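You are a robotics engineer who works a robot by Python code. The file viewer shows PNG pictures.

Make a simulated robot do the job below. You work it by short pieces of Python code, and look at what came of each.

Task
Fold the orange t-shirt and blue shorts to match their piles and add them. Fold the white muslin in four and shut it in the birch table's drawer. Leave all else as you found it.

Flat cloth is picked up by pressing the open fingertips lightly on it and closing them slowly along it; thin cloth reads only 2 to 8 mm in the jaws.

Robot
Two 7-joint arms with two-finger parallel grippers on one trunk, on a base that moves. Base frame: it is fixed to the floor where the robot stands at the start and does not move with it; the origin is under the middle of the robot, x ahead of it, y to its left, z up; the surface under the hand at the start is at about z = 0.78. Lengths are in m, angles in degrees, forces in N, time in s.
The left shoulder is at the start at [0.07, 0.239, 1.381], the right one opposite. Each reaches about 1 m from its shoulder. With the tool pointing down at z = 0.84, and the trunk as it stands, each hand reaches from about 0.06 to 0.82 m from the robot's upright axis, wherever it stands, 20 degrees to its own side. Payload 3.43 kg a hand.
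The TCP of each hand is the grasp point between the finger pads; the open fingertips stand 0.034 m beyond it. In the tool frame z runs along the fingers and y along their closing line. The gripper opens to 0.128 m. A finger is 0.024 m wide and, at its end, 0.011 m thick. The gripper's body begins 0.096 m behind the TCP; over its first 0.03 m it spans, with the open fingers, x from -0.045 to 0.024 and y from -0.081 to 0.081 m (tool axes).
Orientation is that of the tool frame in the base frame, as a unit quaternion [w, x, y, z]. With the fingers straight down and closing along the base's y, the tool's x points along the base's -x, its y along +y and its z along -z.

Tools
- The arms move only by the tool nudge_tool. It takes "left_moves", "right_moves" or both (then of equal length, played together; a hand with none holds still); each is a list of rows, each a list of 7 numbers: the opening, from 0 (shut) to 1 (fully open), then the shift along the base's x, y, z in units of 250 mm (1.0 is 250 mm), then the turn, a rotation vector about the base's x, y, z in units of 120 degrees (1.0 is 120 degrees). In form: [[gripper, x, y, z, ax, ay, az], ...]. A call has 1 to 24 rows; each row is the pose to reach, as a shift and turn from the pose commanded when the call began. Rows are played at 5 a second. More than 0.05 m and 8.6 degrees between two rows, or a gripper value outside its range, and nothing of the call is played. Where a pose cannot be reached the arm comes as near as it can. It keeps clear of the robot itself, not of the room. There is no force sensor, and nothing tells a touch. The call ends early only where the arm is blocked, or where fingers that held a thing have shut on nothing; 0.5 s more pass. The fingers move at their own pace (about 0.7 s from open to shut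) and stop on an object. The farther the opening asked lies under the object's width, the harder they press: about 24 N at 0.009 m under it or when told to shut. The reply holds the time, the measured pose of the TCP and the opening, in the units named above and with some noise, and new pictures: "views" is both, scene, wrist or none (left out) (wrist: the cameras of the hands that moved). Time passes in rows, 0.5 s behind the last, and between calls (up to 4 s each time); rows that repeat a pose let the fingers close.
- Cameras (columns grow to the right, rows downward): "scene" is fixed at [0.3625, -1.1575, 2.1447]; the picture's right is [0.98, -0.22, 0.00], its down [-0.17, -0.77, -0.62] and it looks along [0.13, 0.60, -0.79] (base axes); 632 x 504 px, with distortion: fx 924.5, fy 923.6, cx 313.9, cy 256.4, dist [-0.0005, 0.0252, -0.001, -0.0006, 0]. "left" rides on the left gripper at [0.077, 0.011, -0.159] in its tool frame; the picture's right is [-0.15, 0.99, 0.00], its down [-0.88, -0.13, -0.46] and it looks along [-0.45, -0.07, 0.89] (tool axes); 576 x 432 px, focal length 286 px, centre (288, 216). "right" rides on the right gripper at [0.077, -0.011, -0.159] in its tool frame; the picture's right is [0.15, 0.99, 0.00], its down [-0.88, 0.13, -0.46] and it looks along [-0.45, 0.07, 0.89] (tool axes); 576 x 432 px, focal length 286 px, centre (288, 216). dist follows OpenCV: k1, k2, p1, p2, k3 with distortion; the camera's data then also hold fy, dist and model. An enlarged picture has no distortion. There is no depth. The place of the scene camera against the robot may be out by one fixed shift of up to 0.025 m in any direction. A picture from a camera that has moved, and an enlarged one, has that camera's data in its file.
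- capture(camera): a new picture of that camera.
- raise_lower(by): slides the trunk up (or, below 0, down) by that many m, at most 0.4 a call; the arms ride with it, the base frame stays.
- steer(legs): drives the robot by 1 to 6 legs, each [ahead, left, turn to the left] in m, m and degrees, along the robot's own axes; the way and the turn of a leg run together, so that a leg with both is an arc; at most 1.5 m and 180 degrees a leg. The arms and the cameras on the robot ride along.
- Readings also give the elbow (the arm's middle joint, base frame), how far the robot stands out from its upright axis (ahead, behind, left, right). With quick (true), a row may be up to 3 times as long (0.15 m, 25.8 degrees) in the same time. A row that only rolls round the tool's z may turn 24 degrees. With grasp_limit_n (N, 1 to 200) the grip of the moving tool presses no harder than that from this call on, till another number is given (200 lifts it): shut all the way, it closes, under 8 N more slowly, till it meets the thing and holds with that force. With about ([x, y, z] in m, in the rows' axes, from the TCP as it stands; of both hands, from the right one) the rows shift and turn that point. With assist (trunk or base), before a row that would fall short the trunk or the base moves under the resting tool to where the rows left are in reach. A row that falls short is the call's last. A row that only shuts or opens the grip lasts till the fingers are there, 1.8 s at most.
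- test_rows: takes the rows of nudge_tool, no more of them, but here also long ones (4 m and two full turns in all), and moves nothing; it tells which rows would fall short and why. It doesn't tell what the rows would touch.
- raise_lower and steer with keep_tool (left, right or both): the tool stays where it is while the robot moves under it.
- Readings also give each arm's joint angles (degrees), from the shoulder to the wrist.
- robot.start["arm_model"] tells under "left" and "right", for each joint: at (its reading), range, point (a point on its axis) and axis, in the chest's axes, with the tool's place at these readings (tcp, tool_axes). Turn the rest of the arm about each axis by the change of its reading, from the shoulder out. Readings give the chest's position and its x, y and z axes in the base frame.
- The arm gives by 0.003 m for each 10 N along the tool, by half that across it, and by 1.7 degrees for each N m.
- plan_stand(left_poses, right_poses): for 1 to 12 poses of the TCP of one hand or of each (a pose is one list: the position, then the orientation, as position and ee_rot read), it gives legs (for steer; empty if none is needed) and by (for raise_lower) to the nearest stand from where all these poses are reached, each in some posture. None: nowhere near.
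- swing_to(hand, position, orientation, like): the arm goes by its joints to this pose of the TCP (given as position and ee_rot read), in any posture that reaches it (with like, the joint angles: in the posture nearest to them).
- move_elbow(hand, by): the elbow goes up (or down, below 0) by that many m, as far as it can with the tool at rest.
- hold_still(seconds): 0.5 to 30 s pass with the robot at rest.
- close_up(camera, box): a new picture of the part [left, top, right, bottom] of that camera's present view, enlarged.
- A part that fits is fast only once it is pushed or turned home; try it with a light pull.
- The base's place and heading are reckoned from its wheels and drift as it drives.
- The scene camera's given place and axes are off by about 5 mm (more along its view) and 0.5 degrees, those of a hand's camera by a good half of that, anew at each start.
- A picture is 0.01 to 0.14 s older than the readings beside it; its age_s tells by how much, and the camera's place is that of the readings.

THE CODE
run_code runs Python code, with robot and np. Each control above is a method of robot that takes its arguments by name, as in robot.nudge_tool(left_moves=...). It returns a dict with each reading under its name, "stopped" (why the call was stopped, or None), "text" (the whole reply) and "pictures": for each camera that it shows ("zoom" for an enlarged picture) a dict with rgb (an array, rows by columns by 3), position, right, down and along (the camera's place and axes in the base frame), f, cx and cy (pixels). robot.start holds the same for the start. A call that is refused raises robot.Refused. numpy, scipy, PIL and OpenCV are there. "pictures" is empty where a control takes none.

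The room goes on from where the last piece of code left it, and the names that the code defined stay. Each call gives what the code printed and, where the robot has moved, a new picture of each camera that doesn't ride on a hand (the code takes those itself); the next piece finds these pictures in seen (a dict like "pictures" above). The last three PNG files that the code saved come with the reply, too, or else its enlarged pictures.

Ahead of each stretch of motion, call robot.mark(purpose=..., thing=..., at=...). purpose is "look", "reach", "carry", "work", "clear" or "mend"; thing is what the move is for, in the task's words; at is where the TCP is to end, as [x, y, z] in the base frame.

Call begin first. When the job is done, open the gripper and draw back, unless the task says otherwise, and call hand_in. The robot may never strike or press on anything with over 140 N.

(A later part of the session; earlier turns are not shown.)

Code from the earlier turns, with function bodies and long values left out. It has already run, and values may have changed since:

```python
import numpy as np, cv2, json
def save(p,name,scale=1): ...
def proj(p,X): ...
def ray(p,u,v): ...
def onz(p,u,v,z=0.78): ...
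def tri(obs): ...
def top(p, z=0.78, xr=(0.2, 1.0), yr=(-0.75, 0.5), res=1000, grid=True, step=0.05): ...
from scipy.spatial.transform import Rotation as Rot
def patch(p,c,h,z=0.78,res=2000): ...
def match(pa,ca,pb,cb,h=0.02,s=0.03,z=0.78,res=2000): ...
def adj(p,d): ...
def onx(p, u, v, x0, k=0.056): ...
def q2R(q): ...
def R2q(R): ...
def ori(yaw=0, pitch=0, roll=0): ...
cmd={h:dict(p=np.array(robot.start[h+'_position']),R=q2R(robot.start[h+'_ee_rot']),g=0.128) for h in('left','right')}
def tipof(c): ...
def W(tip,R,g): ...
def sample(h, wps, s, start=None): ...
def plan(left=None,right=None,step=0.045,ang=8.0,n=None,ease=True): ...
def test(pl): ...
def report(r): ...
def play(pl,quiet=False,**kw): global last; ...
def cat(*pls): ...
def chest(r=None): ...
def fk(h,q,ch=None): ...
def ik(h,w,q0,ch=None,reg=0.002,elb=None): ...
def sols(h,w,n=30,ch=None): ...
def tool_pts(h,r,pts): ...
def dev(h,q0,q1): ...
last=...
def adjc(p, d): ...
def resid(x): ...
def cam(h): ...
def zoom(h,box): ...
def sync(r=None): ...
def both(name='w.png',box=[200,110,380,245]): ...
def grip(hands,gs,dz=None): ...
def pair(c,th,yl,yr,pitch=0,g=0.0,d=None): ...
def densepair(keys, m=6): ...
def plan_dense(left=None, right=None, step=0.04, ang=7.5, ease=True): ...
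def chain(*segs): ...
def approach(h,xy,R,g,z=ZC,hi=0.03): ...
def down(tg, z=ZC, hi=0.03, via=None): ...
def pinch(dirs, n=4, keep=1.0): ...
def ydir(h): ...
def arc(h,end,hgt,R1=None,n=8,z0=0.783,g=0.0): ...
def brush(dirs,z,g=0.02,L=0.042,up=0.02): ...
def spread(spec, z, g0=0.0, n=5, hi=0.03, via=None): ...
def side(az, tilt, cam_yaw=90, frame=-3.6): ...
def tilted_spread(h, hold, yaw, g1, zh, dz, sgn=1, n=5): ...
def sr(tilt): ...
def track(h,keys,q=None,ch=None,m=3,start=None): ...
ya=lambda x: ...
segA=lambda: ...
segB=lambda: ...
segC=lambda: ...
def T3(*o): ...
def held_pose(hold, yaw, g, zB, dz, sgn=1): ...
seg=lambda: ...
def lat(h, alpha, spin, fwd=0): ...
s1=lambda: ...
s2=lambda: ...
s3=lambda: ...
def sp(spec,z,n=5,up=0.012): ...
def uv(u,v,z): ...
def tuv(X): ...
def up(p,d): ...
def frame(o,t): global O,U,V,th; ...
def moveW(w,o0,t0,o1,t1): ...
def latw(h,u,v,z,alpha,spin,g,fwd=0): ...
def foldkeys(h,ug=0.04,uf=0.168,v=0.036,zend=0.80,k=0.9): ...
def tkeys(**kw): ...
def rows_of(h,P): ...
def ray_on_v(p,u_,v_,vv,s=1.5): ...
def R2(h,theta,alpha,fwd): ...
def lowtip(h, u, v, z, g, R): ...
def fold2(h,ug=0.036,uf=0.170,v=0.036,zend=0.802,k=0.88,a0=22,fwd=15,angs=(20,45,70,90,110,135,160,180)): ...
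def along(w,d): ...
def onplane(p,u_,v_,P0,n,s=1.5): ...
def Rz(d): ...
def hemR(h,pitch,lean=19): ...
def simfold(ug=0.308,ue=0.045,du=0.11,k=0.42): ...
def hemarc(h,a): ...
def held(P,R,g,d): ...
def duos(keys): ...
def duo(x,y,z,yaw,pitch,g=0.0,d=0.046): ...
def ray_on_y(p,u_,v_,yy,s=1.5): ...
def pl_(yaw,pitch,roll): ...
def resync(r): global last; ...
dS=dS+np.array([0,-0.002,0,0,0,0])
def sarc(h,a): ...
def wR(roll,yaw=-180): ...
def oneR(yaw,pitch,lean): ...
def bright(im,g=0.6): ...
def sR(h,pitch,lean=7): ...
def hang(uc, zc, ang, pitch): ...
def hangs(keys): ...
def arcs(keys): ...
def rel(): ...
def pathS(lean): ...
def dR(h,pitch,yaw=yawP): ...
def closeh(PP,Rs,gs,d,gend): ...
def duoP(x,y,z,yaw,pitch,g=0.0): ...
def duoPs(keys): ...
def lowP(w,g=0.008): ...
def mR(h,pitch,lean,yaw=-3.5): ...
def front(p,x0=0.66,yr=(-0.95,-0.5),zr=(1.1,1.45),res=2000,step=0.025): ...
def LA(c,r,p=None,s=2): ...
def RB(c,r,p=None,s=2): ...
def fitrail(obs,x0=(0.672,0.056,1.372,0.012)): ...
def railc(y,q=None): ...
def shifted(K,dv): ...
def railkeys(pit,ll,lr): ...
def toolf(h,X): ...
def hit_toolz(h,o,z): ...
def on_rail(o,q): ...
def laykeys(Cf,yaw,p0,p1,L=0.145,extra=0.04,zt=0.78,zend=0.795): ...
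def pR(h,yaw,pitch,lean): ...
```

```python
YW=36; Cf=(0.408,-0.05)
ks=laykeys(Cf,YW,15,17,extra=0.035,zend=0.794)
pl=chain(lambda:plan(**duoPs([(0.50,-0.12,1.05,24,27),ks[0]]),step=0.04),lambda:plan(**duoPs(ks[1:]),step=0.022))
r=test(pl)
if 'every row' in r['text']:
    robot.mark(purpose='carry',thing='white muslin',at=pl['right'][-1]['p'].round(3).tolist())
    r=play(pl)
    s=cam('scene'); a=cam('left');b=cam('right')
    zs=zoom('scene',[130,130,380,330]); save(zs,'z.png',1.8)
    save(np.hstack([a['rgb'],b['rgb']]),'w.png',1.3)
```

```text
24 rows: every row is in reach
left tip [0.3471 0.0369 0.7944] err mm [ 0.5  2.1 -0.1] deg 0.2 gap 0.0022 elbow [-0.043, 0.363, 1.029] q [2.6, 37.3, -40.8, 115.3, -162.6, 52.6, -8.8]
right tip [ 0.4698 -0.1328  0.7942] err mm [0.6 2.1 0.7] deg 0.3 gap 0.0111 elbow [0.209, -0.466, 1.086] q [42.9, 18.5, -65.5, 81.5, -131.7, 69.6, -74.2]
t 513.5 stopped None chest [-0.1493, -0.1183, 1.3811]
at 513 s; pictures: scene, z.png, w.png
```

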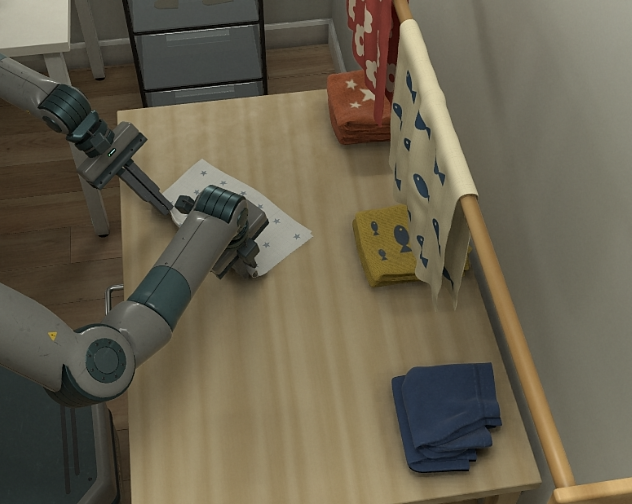

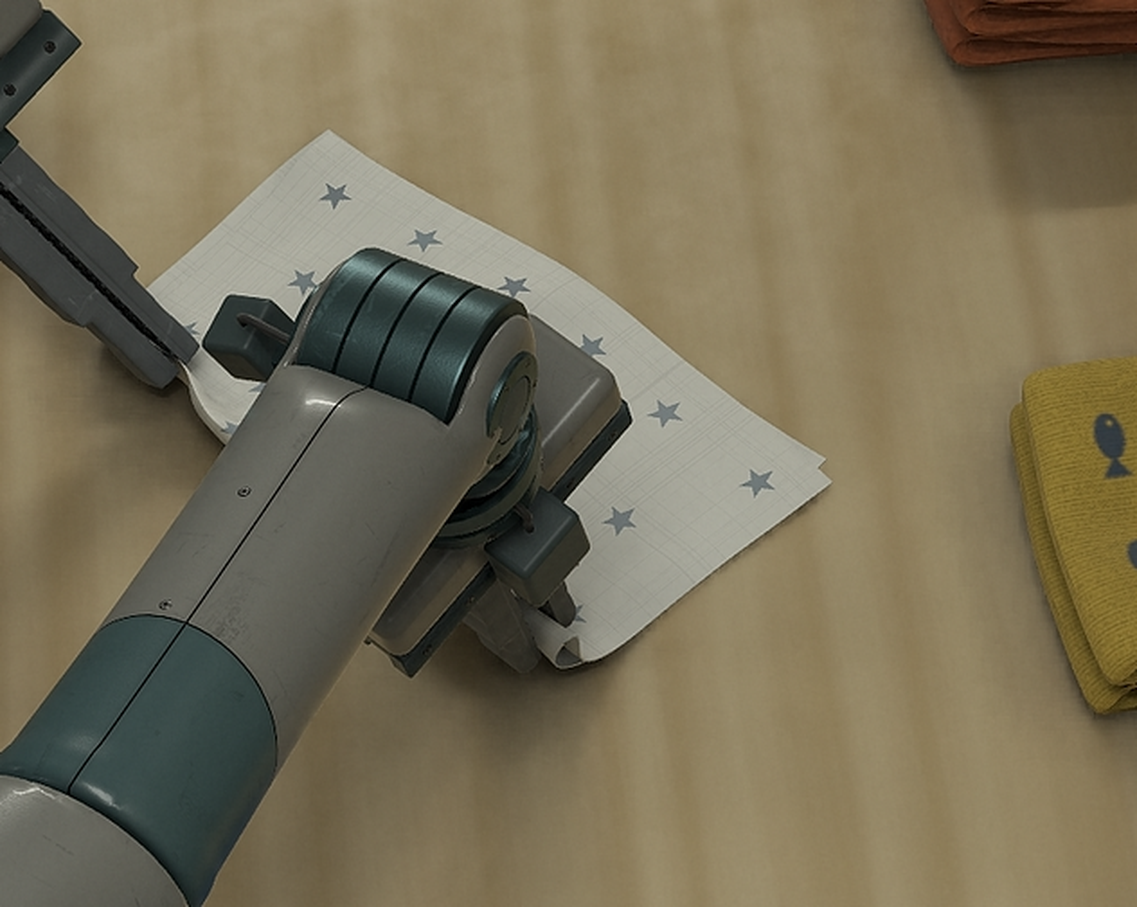

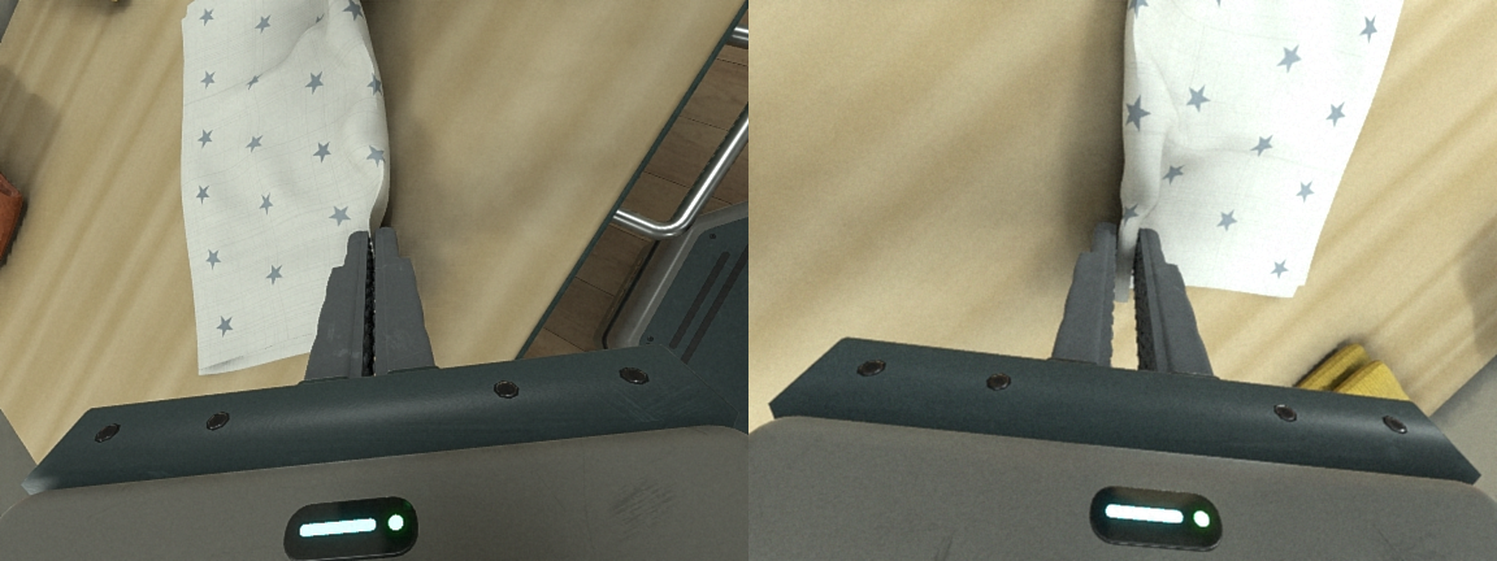

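```python
dW=Rz(YW).apply([1,0,0])
FP={};RR_={h:cmd[h]['R'] for h in cmd}
for h,g in(('left',0.002),('right',0.011)):
    y=RR_[h].apply([0,1,0]); y=y if y@dW>0 else -y; FP[h]=tipof(cmd[h])+y*g/2
def relm():
    return {h:[held(FP[h]-dW*sh+[0,0,dz],RR_[h],g,-dW) for g,sh,dz in((0.016,0.001,0.002),(0.028,0.003,0.005),(0.04,0.004,0.010))] for h in FP}
HL=W([0.185,-0.10,0.80],pR('left',-3.6,12,22),0.03)
pl=chain(relm,lambda:plan(left=[held(FP['left']-dW*0.01+[0,0,0.05],RR_['left'],0.042,-dW),W([0.25,-0.03,0.86],pR('left',15,13,28),0.035),HL],
                          right=[held(FP['right']-dW*0.01+[0,0,0.05],RR_['right'],0.042,-dW),W([0.455,-0.20,0.89],pR('right',20,10,10),0.045),W([0.44,-0.26,0.91],pR('right',0,5,12),0.045)]))
r=test(pl)
if 'every row' in r['text']:
    robot.mark(purpose='clear',thing='white muslin',at=pl['right'][-1]['p'].round(3).tolist())
    r=play(pl,grasp_limit_n=200)
    s=cam('scene'); a=cam('left');b=cam('right')
    zs=zoom('scene',[80,140,340,370]); save(zs,'z.png',1.8)
    save(np.hstack([a['rgb'],b['rgb']]),'w.png',1.3)
```

```text
11 rows: every row is in reach
left tip [ 0.1853 -0.0985  0.8002] err mm [0.2 1.6 0.2] deg 0.2 gap 0.0297 elbow [-0.017, 0.304, 0.999] q [7.1, 29.0, -57.2, 125.4, -157.4, 78.0, -31.2]
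right tip [ 0.4405 -0.2588  0.9107] err mm [0.5 1.2 0.7] deg 0.2 gap 0.044 elbow [0.189, -0.56, 1.118] q [43.1, 31.4, -52.7, 101.1, -123.8, 90.6, -38.4]
t 516.1 stopped None chest [-0.1496, -0.1195, 1.381]
at 516 s; pictures: scene, z.png, w.png
```

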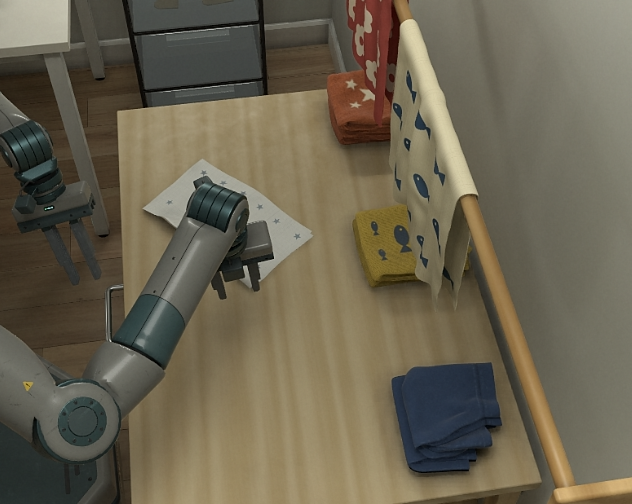

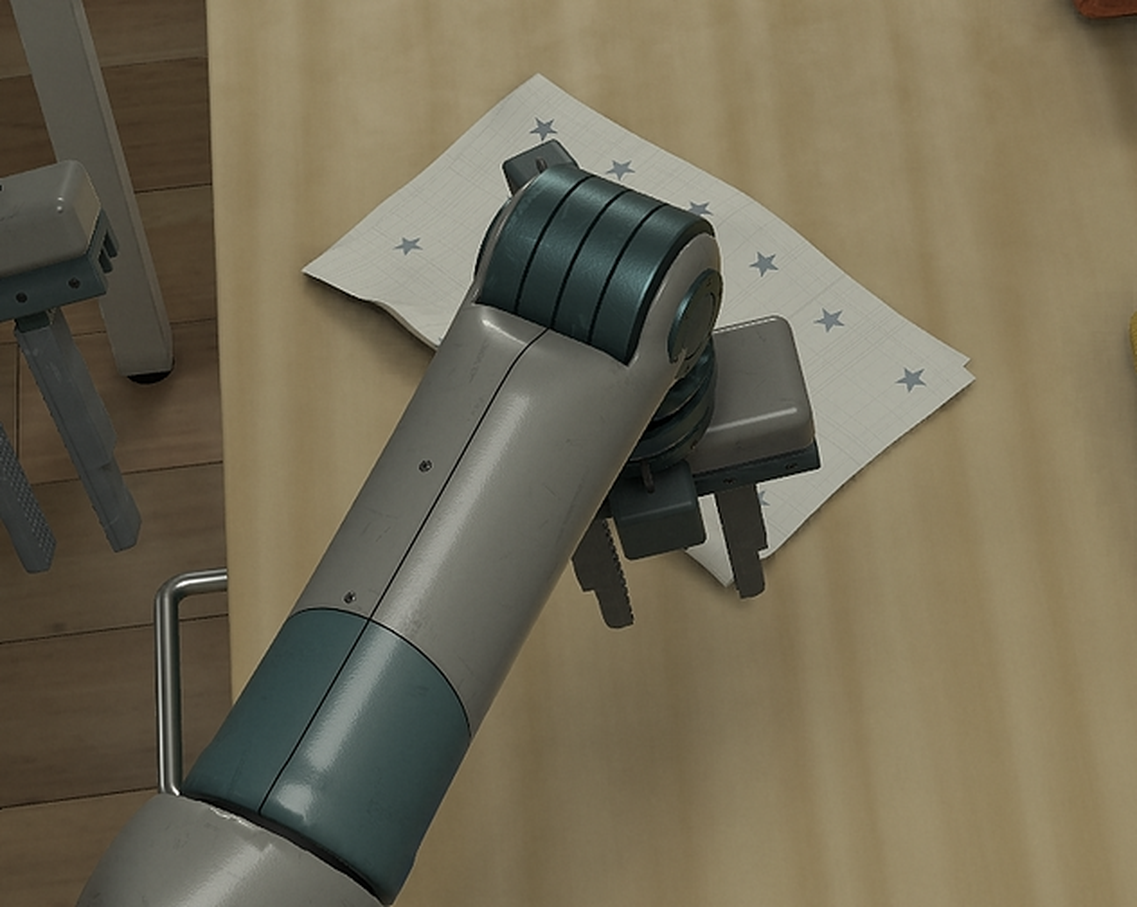

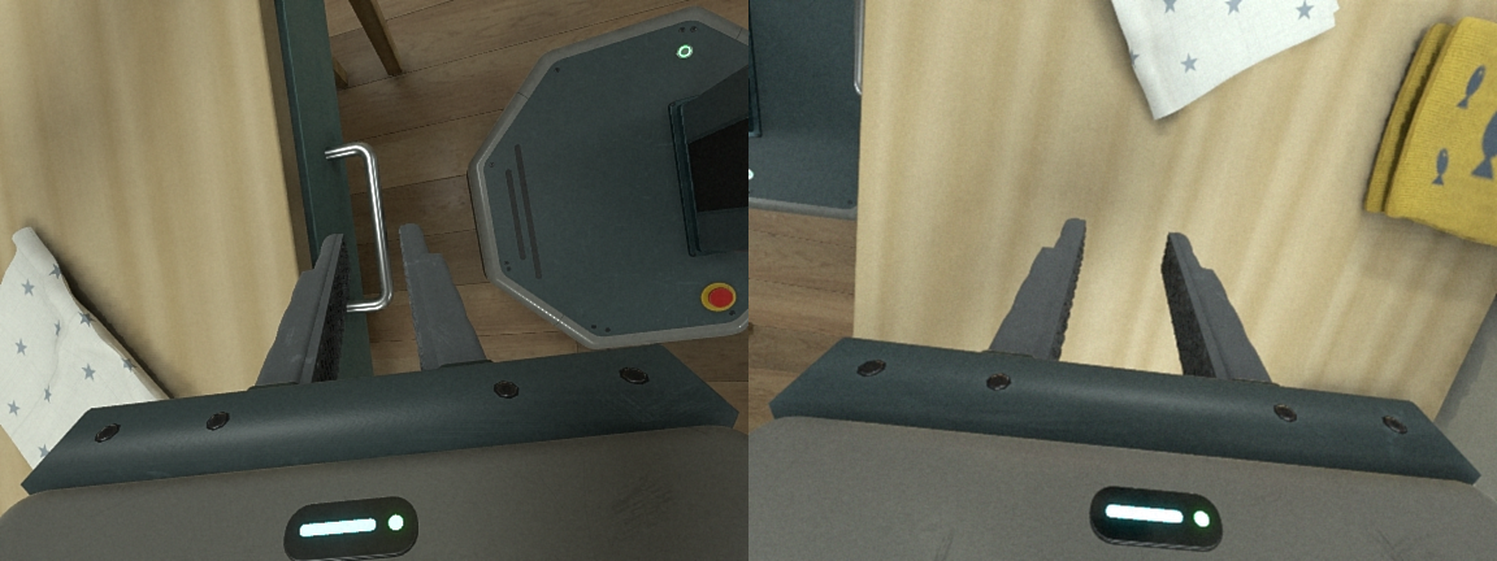

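```python
za=zoom('left',[200,90,380,260]); save(bright(za['rgb']),'a.png',1.8)
zb=zoom('right',[260,0,480,110]); save(zb,'b.png',1.8)
# drift check: finger corners in the scene picture
im=zs['rgb'].copy(); im=cv2.resize(im,None,fx=1.8,fy=1.8,interpolation=cv2.INTER_CUBIC)
for h in('left','right'):
    p=np.array(last[h+'_position']);R=q2R(last[h+'_ee_rot']);g=last[h+'_finger_gap']
    for sx in(-1,1):
        for sy in(-1,1):
            q=proj(zs,(p+R.apply([sx*0.012,sy*g/2,0.034]))[None])[0]*1.8; cv2.circle(im,(int(q[0]),int(q[1])),2,(255,0,0),-1)
save(np.hstack([cv2.resize(im[450:650,0:200],None,fx=3,fy=3),cv2.resize(im[480:680,580:780],None,fx=3,fy=3)]),'c.png')
print(dS)
```

```text
[ 0.00963074  0.00638603 -0.00945662 -0.00585499  0.00057471  0.00024971]
at 516 s; pictures: a.png, b.png, c.png
```

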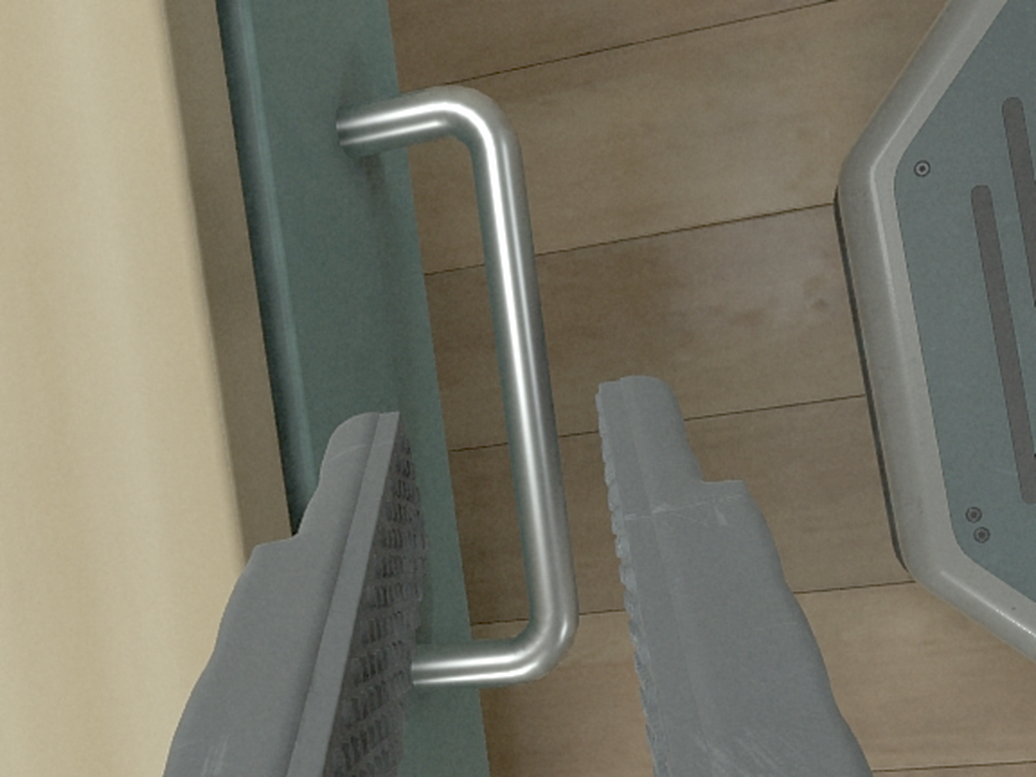

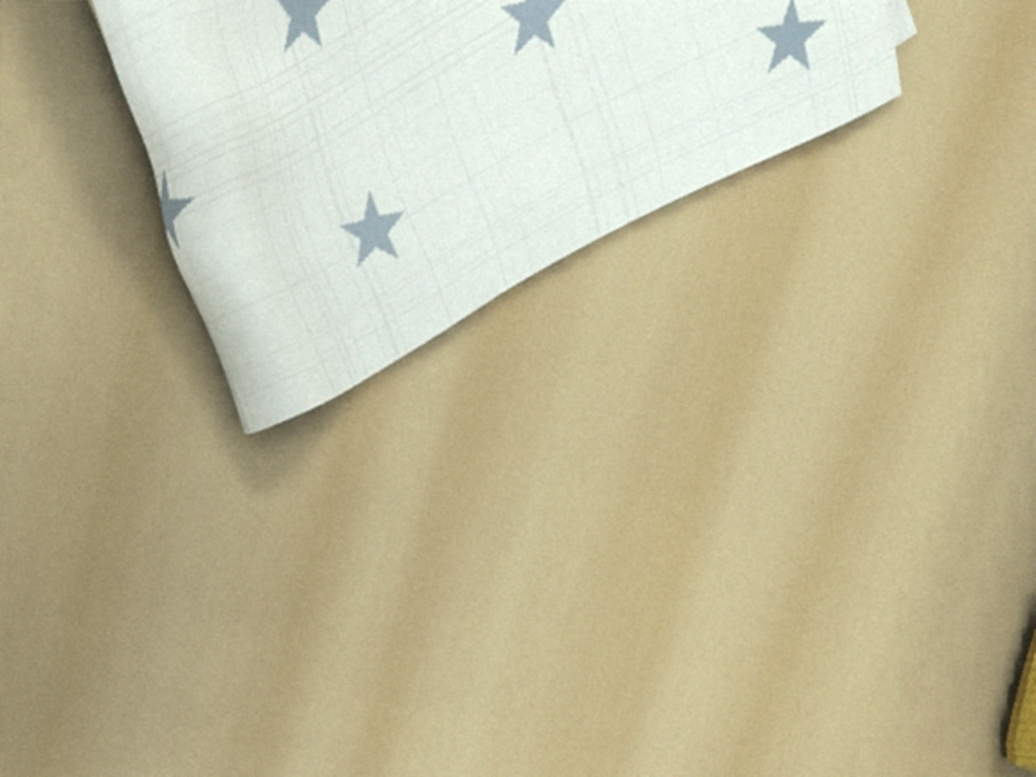

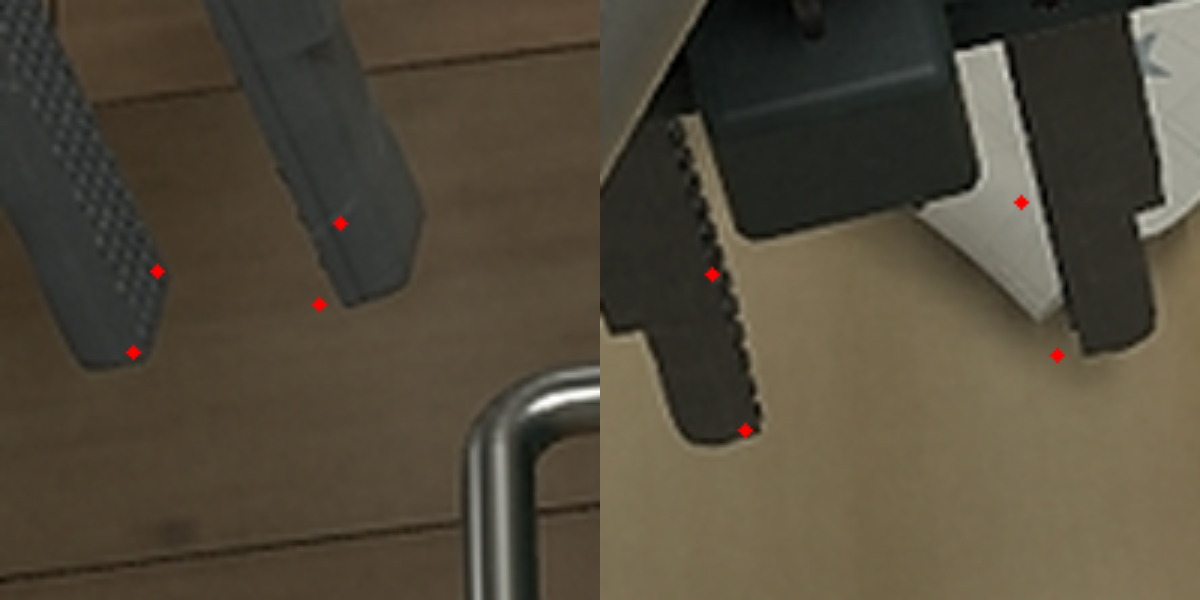

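```python
dS[0]-=0.003; dS[1]+=0.0007
zs=zoom('scene',[80,140,340,370])
print(onz(zs,975/1.8,378/1.8,0.782),onz(zb,901/1.8,94/1.8,0.782)); print(onz(zs,911/1.8,379/1.8,0.782),onz(zb,791/1.8,38/1.8,0.782))
hb=T3((zs,171,587,1.8),(za,546,655,1.8))
for z in(0.695,0.70,0.705):
    A_=onz(za,497/1.8,170/1.8,z);B_=onz(za,553/1.8,600/1.8,z); print(z,A_.round(4),B_.round(4),np.degrees(np.arctan2(-(B_-A_)[0],(B_-A_)[1])).round(1),'foot',onz(za,345/1.8,133/1.8,z).round(4),'dia',np.linalg.norm(onz(za,502/1.8,400/1.8,z)-onz(za,552/1.8,394/1.8,z)).round(4),'ends',onz(za,410/1.8,120/1.8,z).round(4),onz(za,470/1.8,663/1.8,z).round(4))
print('scene bar',onz(zs,167/1.8,650/1.8,0.70),onz(zs,171/1.8,780/1.8,0.70))
print('edge',onz(za,170/1.8,10/1.8,0.7785),onz(za,241/1.8,530/1.8,0.7785))
```

```text
[ 0.60528323 -0.07445727  0.782     ] [ 0.60814143 -0.07559612  0.782     ]
[ 0.5752407  -0.06849756  0.782     ] [ 0.57876578 -0.0699902   0.782     ]
[ 0.2111 -0.0568  0.7048] [0.0003 0.0003]
0.695 [ 0.2025 -0.171   0.695 ] [ 0.2096 -0.0683  0.695 ] -4.0 foot [ 0.2378 -0.1891  0.695 ] dia 0.0124 ends [ 0.2211 -0.1878  0.695 ] [ 0.2336 -0.0564  0.695 ]
0.7 [ 0.2014 -0.1698  0.7   ] [ 0.2083 -0.0688  0.7   ] -4.0 foot [ 0.2361 -0.1876  0.7   ] dia 0.0122 ends [ 0.2196 -0.1863  0.7   ] [ 0.2319 -0.0571  0.7   ]
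0.705 [ 0.2002 -0.1685  0.705 ] [ 0.2071 -0.0692  0.705 ] -4.0 foot [ 0.2343 -0.1861  0.705 ] dia 0.012 ends [ 0.2181 -0.1848  0.705 ] [ 0.2303 -0.0577  0.705 ]
scene bar [ 0.20539719 -0.09040222  0.7       ] [ 0.20120308 -0.16509792  0.7       ]
edge [ 0.23691646 -0.19352343  0.7785    ] [ 0.24478431 -0.0990117   0.7785    ]
at 516 s; pictures: 984_zoom.png
```

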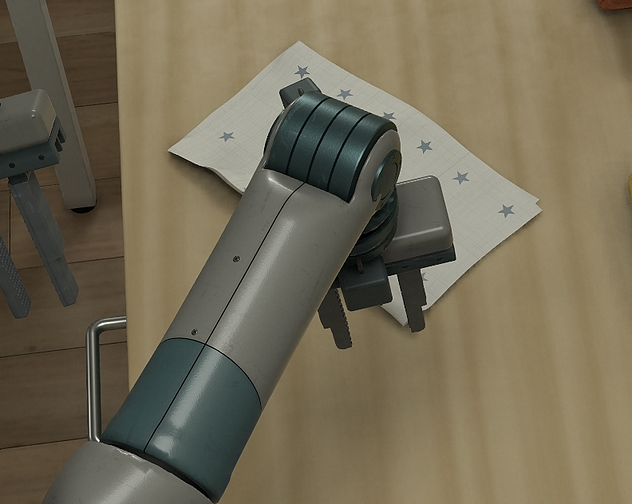

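```python
BAR=np.array([0.2037,-0.121,0.704]); DY=-3.8; PD=-Rz(DY).apply([1,0,0])
RH=pR('left',DY,12,22); axh=RH.apply([0,0,1]); TH=BAR+axh*0.017
pl=plan(left=[W(TH-axh*0.05,RH,0.026),W(TH,RH,0.026)],step=0.028)
r=test(pl)
if 'every row' in r['text']:
    robot.mark(purpose='reach',thing='drawer handle',at=pl['left'][-1]['p'].round(3).tolist())
    r=play({'left':pl['left']+[W(TH,RH,0.0)]})
    za=zoom('left',[200,90,380,260]); save(bright(za['rgb']),'a.png',1.4)
    if 0.007<r['left_finger_gap']<0.016:
        robot.mark(purpose='work',thing='drawer',at=W(TH+PD*0.24,RH,0)['p'].round(3).tolist())
        r=play({'left':[W(TH+PD*d_,RH,0) for d_ in(0.004,0.009)]})
```

```text
6 rows: every row is in reach
left tip [ 0.2075 -0.1267  0.6886] err mm [ 0.8  0.9 -0. ] deg 0.3 gap 0.0116 elbow [-0.017, 0.264, 0.982] q [7.1, 23.3, -59.7, 104.0, -159.3, 62.2, -36.6]
right tip [ 0.441  -0.2596  0.9101] err mm [1.1 0.5 0.1] deg 0.3 gap 0.044 elbow [0.189, -0.56, 1.118] q [43.1, 31.5, -52.8, 101.0, -123.8, 90.6, -38.5]
t 518.2 stopped None chest [-0.1492, -0.1197, 1.381]
left tip [ 0.2047 -0.1265  0.6887] err mm [ 6.8  0.5 -0. ] deg 0.6 gap 0.0119 elbow [-0.022, 0.265, 0.981] q [6.4, 23.5, -59.7, 104.5, -160.5, 61.9, -36.3]
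right tip [ 0.4413 -0.2598  0.91  ] err mm [ 1.4  0.2 -0. ] deg 0.2 gap 0.044 elbow [0.189, -0.561, 1.118] q [43.1, 31.5, -52.7, 101.3, -123.8, 90.7, -38.4]
t 519.2 stopped None chest [-0.1479, -0.12, 1.381]
at 519 s; pictures: scene, a.png
```

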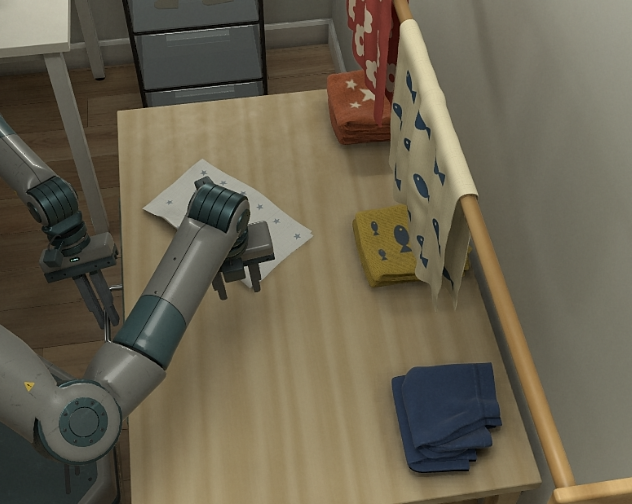

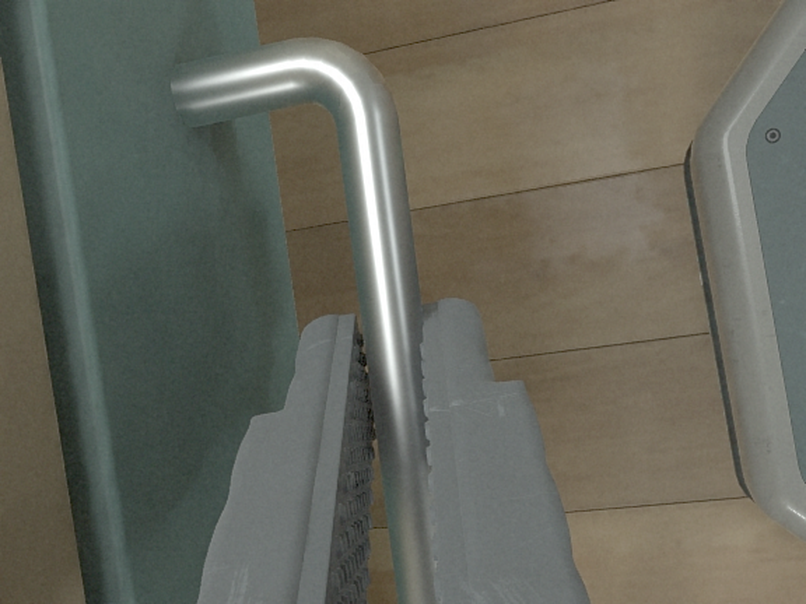

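```python
r=play({'left':[W(TH+PD*0.013,RH,0)]})
za=zoom('left',[200,90,380,260]); save(bright(za['rgb']),'a.png',1.4)
```

```text
left tip [ 0.2007 -0.1262  0.6887] err mm [ 6.7  0.6 -0. ] deg 0.8 gap 0.0119 elbow [-0.025, 0.266, 0.981] q [6.0, 23.6, -59.8, 104.9, -161.1, 61.9, -36.0]
right tip [ 0.4412 -0.2597  0.9099] err mm [ 1.3  0.3 -0.1] deg 0.2 gap 0.044 elbow [0.189, -0.561, 1.118] q [43.1, 31.5, -52.8, 101.2, -123.8, 90.7, -38.4]
t 520.0 stopped None chest [-0.148, -0.1199, 1.381]
at 520 s; pictures: scene, a.png
```

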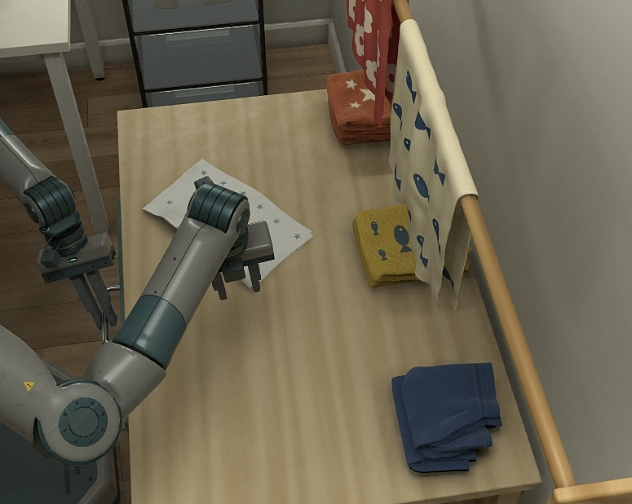

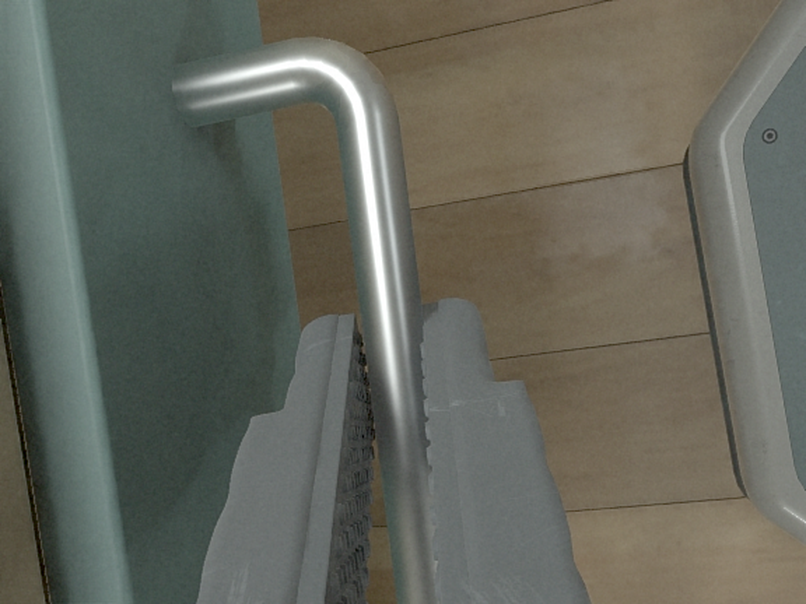

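```python
pl=plan(left=[W(TH+PD*0.175,RH,0)],step=0.022)
r=test(pl)
if 'every row' in r['text']:
    r=play(pl)
    s=cam('scene'); a=cam('left')
    zs=zoom('scene',[0,170,260,440]); save(bright(zs['rgb']),'z.png',1.6); save(bright(a['rgb']),'a.png',1.6)
```

```text
9 rows: left hand would fall short: row 3, 4, 5, 6, 7, 8, 9 (row 3: joint 5 at its end (1 is at the shoulder); short by 0.013 m and 0.0 degrees; another posture of the arm reaches the last pose; with assist the robot looks for a place from which the rows are in reach)
at 520 s; pictures: scene
```

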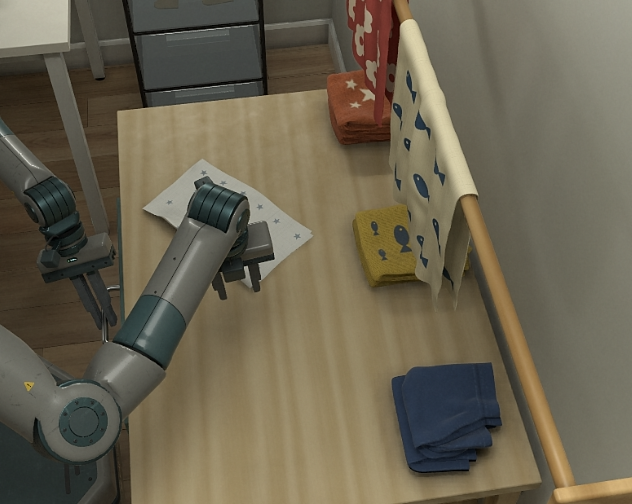

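```python
def hpose(d_,pitch,g=0.0,lean=22):
    R=pR('left',DY,pitch,lean); R0_=pR('left',DY,pitch,0)
    return W(BAR+PD*d_+R.apply([0,0,0.017]),R,g)
for pit in(12,0,-8):
    print('pitch',pit); sols('left',hpose(0.24,pit),n=14)
for ks in([hpose(0.05,3),hpose(0.11,-5),hpose(0.175,-8),hpose(0.24,-8)],):
    tkeys(left=ks); track('left',ks)
```

```text
pitch 12
[-25.  26. -56. 116.  -5. -57. 144.] [-0.23  0.28  1.01]
[-51. -22.  -2. 116.  10. -61.  63.] [-0.37 -0.04  1.1 ]
pitch 0
[-16.  27. -60. 116.  10. -67. 147.] [-0.18  0.29  1.  ]
[  47.   11. -146.  116.   -1.  -58. -123.] [0.21 0.19 1.07]
pitch -8
[-13.  26. -59. 115.  20. -72. 146.] [-0.15  0.28  0.99]
[ -10.   27.  -62.  115. -159.   71.  -31.] [-0.14  0.29  0.99]
[  18.   31.  -99.  115. -159.   60.    1.] [0.03 0.32 1.01]
[  51.   11. -146.  115.    6.  -48. -123.] [0.23 0.18 1.09]
every row is in reach
l [ 0.15 -0.12  0.69] [   6.   24.  -60.  106. -153.   68.  -35.] 0.0 elb [-0.02  0.27  0.98] wr [ 0.15 -0.02  0.94] d 0.52
l [ 0.09 -0.12  0.69] [   3.   24.  -61.  108. -149.   72.  -33.] 0.0 elb [-0.04  0.27  0.98] wr [ 0.12 -0.02  0.94] d 0.51
l [ 0.03 -0.12  0.69] [  -2.   26.  -63.  112. -152.   72.  -31.] 0.0 elb [-0.08  0.28  0.98] wr [ 0.07 -0.02  0.94] d 0.49
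l [-0.04 -0.11  0.69] [  -8.   28.  -65.  115. -159.   70.  -28.] 0.0 elb [-0.13  0.3   0.99] wr [ 0.   -0.01  0.94] d 0.47
at 520 s; pictures: scene
```

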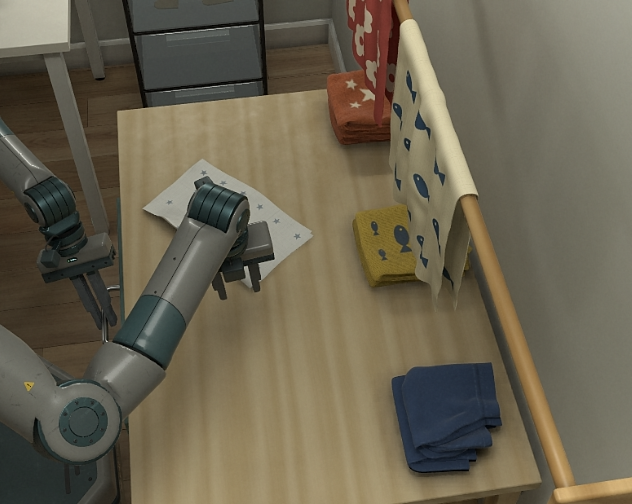

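```python
pl=plan(left=[hpose(0.06,6),hpose(0.12,-1),hpose(0.175,-4)],step=0.02)
r=test(pl)
if 'every row' in r['text']:
    r=play(pl)
    s=cam('scene'); a=cam('left')
    zs=zoom('scene',[0,170,260,440]); save(bright(zs['rgb']),'z.png',1.6); save(bright(a['rgb']),'a.png',1.6)
```

```text
9 rows: every row is in reach
left tip [ 0.0354 -0.1151  0.6898] err mm [7.3 0.8 1.5] deg 1.0 gap 0.0119 elbow [-0.091, 0.29, 0.987] q [-3.3, 27.1, -63.1, 113.5, -157.5, 69.3, -29.9]
right tip [ 0.4412 -0.2596  0.9099] err mm [ 1.3  0.5 -0.1] deg 0.3 gap 0.044 elbow [0.189, -0.56, 1.118] q [43.1, 31.5, -52.8, 101.1, -123.8, 90.6, -38.5]
t 522.2 stopped None chest [-0.1487, -0.1197, 1.381]
at 522 s; pictures: scene, z.png, a.png
```

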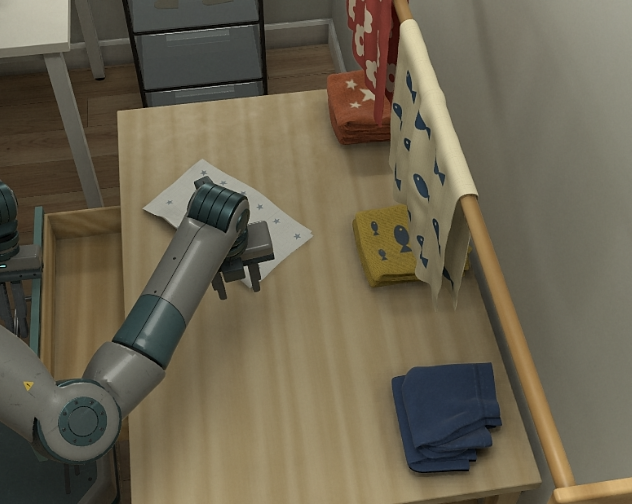

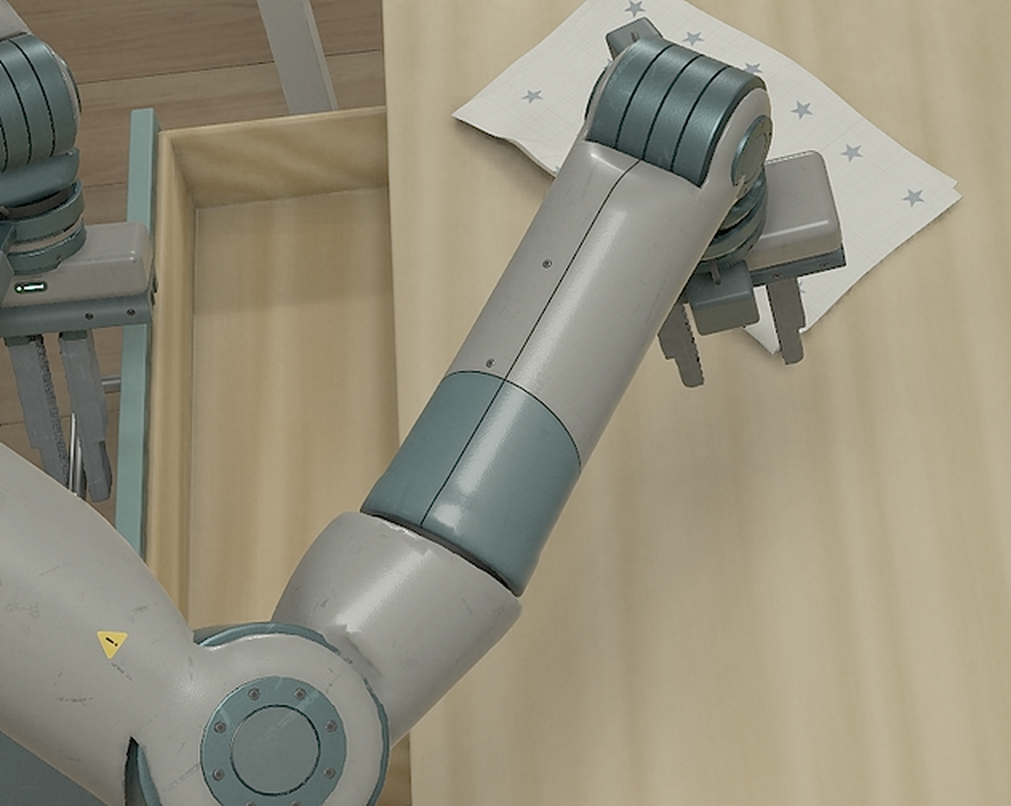

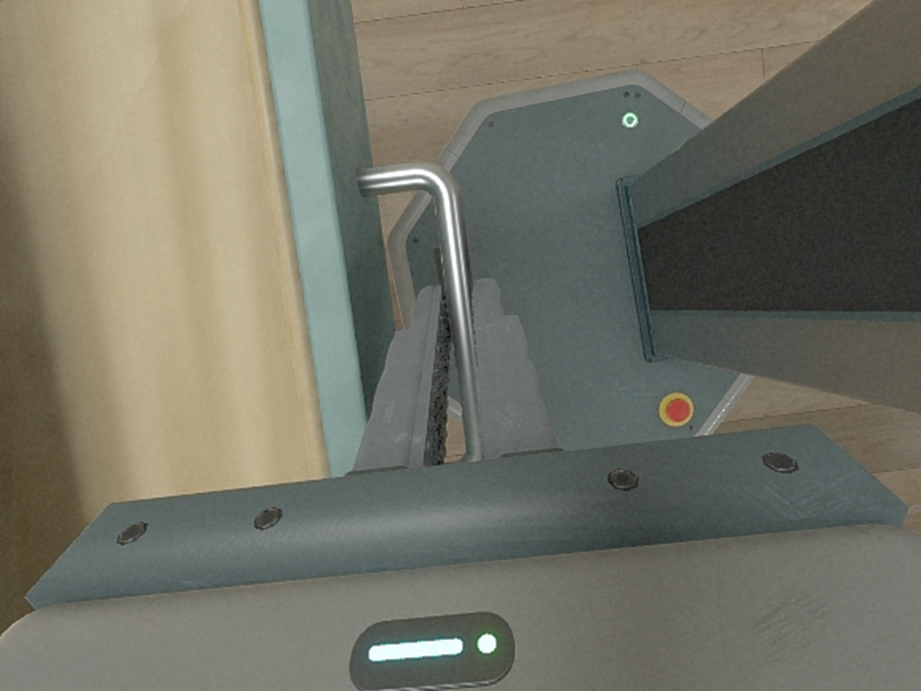

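```python
pl=plan(left=[hpose(0.21,-6),hpose(0.245,-7)],step=0.008,ease=False)
r=test(pl)
if 'every row' in r['text']:
    r=play(pl)
    s=cam('scene'); a=cam('left')
    save(bright(a['rgb']),'a.png',1.6)
```

```text
9 rows: every row is in reach
left tip [-0.035  -0.1102  0.69  ] err mm [7.4 0.9 1.7] deg 1.1 gap 0.0119 elbow [-0.135, 0.298, 0.993] q [-9.7, 28.4, -64.5, 116.1, -161.9, 69.1, -28.0]
right tip [ 0.4411 -0.2594  0.91  ] err mm [ 1.2  0.7 -0. ] deg 0.3 gap 0.044 elbow [0.189, -0.56, 1.118] q [43.1, 31.5, -52.8, 101.1, -123.8, 90.6, -38.5]
t 524.5 stopped None chest [-0.149, -0.1193, 1.3807]
at 525 s; pictures: scene, a.png
```

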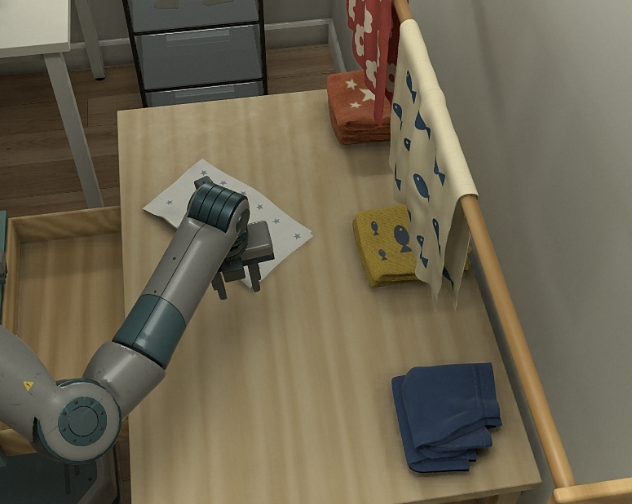

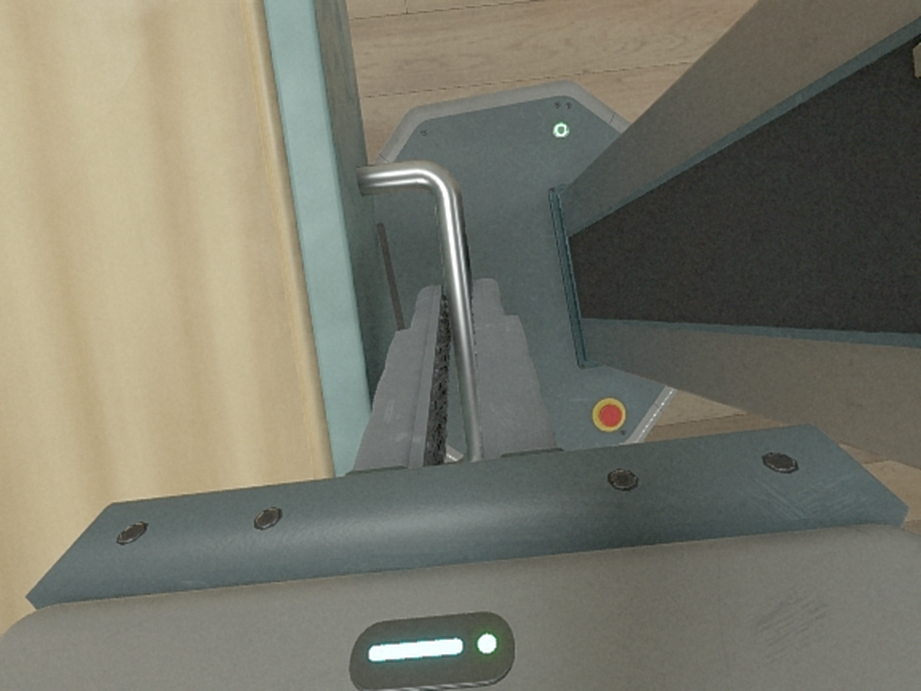

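```python
zs=zoom('scene',[80,140,340,370])
cs={n_:onz(zs,u/1.8,v/1.8,z_) for n_,u,v,z_ in(('FL',538,74,0.783),('FR',975,378,0.783),('FRb',969,359,0.781),('NL',303,272,0.785),('NR',730,587,0.79))}
for k_ in cs: print(k_,cs[k_].round(4))
print('NR wrist',onz(zb,247/1.8,433/1.8,0.79).round(4))
mN=(cs['NL']+cs['NR'])/2; mF=(cs['FL']+cs['FR'])/2; d=mF-mN; print(mN,mF,np.linalg.norm(d),np.degrees(np.arctan2(d[1],d[0])))
for p_,q_ in(('NL','NR'),('FL','FR'),('NL','FL'),('NR','FR')):
    e=cs[q_]-cs[p_]; print(p_,q_,np.linalg.norm(e).round(4),np.degrees(np.arctan2(e[1],e[0])).round(1))
zd=zoom('scene',[0,190,160,470]); save(bright(zd['rgb']),'z.png',1.8)
YW2=np.degrees(np.arctan2(d[1],d[0]))-90; cM=(mN+mF)/2
for ll,lr in((22,16),(20,22),(26,12)):
    LEAN={'left':ll,'right':lr}; offs={'left':np.array([0,0.058,0]),'right':np.array([0,-0.058,0])}
    K=duoPs([(*cM[:2],0.86,YW2,0,0.06),(*cM[:2],0.785,YW2,0,0.06),(*cM[:2],0.93,YW2,0),(0.32,-0.07,0.94,-25,0),(0.20,-0.11,0.93,-3.6,0),(0.19,-0.11,0.80,-3.6,0),(0.14,-0.107,0.73,-3.6,0),(0.085,-0.104,0.69,-3.6,0),(0.085,-0.104,0.80,-3.6,0)])
    K['left']=[hpose(0.239,-7,0.02)|{'p':hpose(0.239,-7)['p']+[0,0,0.1]},W([0.25,0,0.88],pR('left',-20,0,ll),0.05)]+K['left']; K['right']=[dict(cmd['right']),W([0.42,-0.15,0.9],pR('right',-25,0,lr),0.05)]+K['right']
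    print(ll,lr); tkeys(**K)
    if ll==22:
        for h in K: track(h,K[h])
```

```text
FL [0.4296 0.1687 0.783 ]
FR [ 0.6051 -0.0753  0.783 ]
FRb [ 0.6052 -0.0615  0.781 ]
NL [0.2983 0.0588 0.785 ]
NR [ 0.4687 -0.1767  0.79  ]
NR wrist [ 0.4687 -0.1722  0.79  ]
[ 0.38350614 -0.05896369  0.7875    ] [0.51734877 0.04670302 0.783     ] 0.17058591316732766 38.290554281902835
NL NR 0.2907 -54.1
FL FR 0.3005 -54.3
NL FL 0.1712 39.9
NR FR 0.1701 36.6
22 16
every row is in reach
l [-0.04 -0.11  0.79] [  -8.   28.  -64.  132. -160.   86.  -23.] 0.0 elb [-0.13  0.3   0.99] wr [ 0.   -0.01  1.04] d 0.38
l [0.25 0.   0.88] [  24.   37.  -46.  120. -118.   92.  -51.] 0.0 elb [0.08 0.36 1.06] wr [0.28 0.1  1.13] d 0.45
l [0.5  0.03 0.86] [  54.   17.  -54.   54. -111.   96. -114.] 0.0 elb [0.27 0.22 1.15] wr [0.58 0.09 1.11] d 0.71
l [0.5  0.03 0.78] [  53.   12.  -55.   39. -113.   88. -124.] 0.0 elb [0.27 0.18 1.14] wr [0.58 0.09 1.04] d 0.74
l [0.5  0.03 0.93] [  57.   20.  -52.   63. -108.  103. -108.] 0.0 elb [0.27 0.24 1.17] wr [0.58 0.09 1.18] d 0.69
l [ 0.34 -0.02  0.94] [  37.   29.  -44.  108. -111.  100.  -58.] 0.0 elb [0.17 0.31 1.09] wr [0.39 0.07 1.19] d 0.51
l [ 0.2  -0.05  0.93] [  20.   30.  -44.  135. -128.  101.  -24.] 0.0 elb [0.07 0.31 1.03] wr [0.21 0.05 1.18] d 0.36
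l [ 0.19 -0.05  0.8 ] [  10.   31.  -49.  121. -139.   84.  -36.] 0.0 elb [0.   0.32 1.01] wr [0.2  0.05 1.05] d 0.44
l [ 0.14 -0.05  0.73] [   3.   32.  -52.  116. -145.   74.  -39.] 0.0 elb [-0.05  0.33  1.  ] wr [0.15 0.05 0.98] d 0.47
l [ 0.09 -0.05  0.69] [  -4.   33.  -54.  114. -151.   67.  -39.] 0.0 elb [-0.09  0.33  1.01] wr [0.09 0.05 0.94] d 0.48
l [ 0.09 -0.05  0.8 ] [  -2.   35.  -52.  132. -149.   83.  -31.] 0.0 elb [-0.07  0.35  1.01] wr [0.09 0.05 1.05] d 0.38
r [ 0.44 -0.26  0.91] [  43.   32.  -53.  101. -124.   90.  -39.] 0.0 elb [ 0.19 -0.56  1.12] wr [ 0.42 -0.32  1.17] d 0.54
r [ 0.42 -0.15  0.9 ] [  39.   19.  -51.  101. -134.   93.   -8.] 0.0 elb [ 0.19 -0.48  1.07] wr [ 0.39 -0.22  1.16] d 0.54
r [ 0.4  -0.04  0.86] [  33.    4.  -54.   95. -155.   95.   20.] 0.0 elb [ 0.17 -0.36  1.03] wr [ 0.35 -0.09  1.12] d 0.57
r [ 0.4  -0.04  0.78] [  30.    4.  -56.   86. -158.   84.   18.] 0.0 elb [ 0.15 -0.36  1.02] wr [ 0.35 -0.09  1.04] d 0.61
r [ 0.4  -0.04  0.93] [  37.    3.  -52.  101. -152.  104.   22.] 0.0 elb [ 0.19 -0.35  1.05] wr [ 0.35 -0.09  1.19] d 0.54
r [ 0.3  -0.12  0.94] [  32.   18.  -53.  124. -138.  106.    7.] 0.0 elb [ 0.15 -0.47  1.04] wr [ 0.26 -0.19  1.2 ] d 0.43
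r [ 0.2  -0.17  0.93] [  28.   29.  -58.  136. -133.  103.   -6.] 0.0 elb [ 0.11 -0.54  1.05] wr [ 0.19 -0.24  1.19] d 0.35
r [ 0.19 -0.17  0.8 ] [  19.   31.  -64.  123. -145.   85.  -16.] 0.0 elb [ 0.05 -0.55  1.02] wr [ 0.18 -0.24  1.06] d 0.43
r [ 0.14 -0.16  0.73] [  12.   31.  -68.  117. -153.   76.  -17.] 0.0 elb [ 0.   -0.55  1.01] wr [ 0.13 -0.24  0.99] d 0.46
r [ 0.08 -0.16  0.69] [   5.   31.  -70.  114. -161.   71.  -16.] 0.0 elb [-0.04 -0.55  1.  ] wr [ 0.08 -0.24  0.95] d 0.48
r [ 0.08 -0.16  0.8 ] [   8.   32.  -68.  132. -157.   88.  -10.] 0.0 elb [-0.02 -0.56  1.01] wr [ 0.08 -0.24  1.06] d 0.38
20 22
every row is in reach
26 12
every row is in reach
at 525 s; pictures: scene, z.png
```

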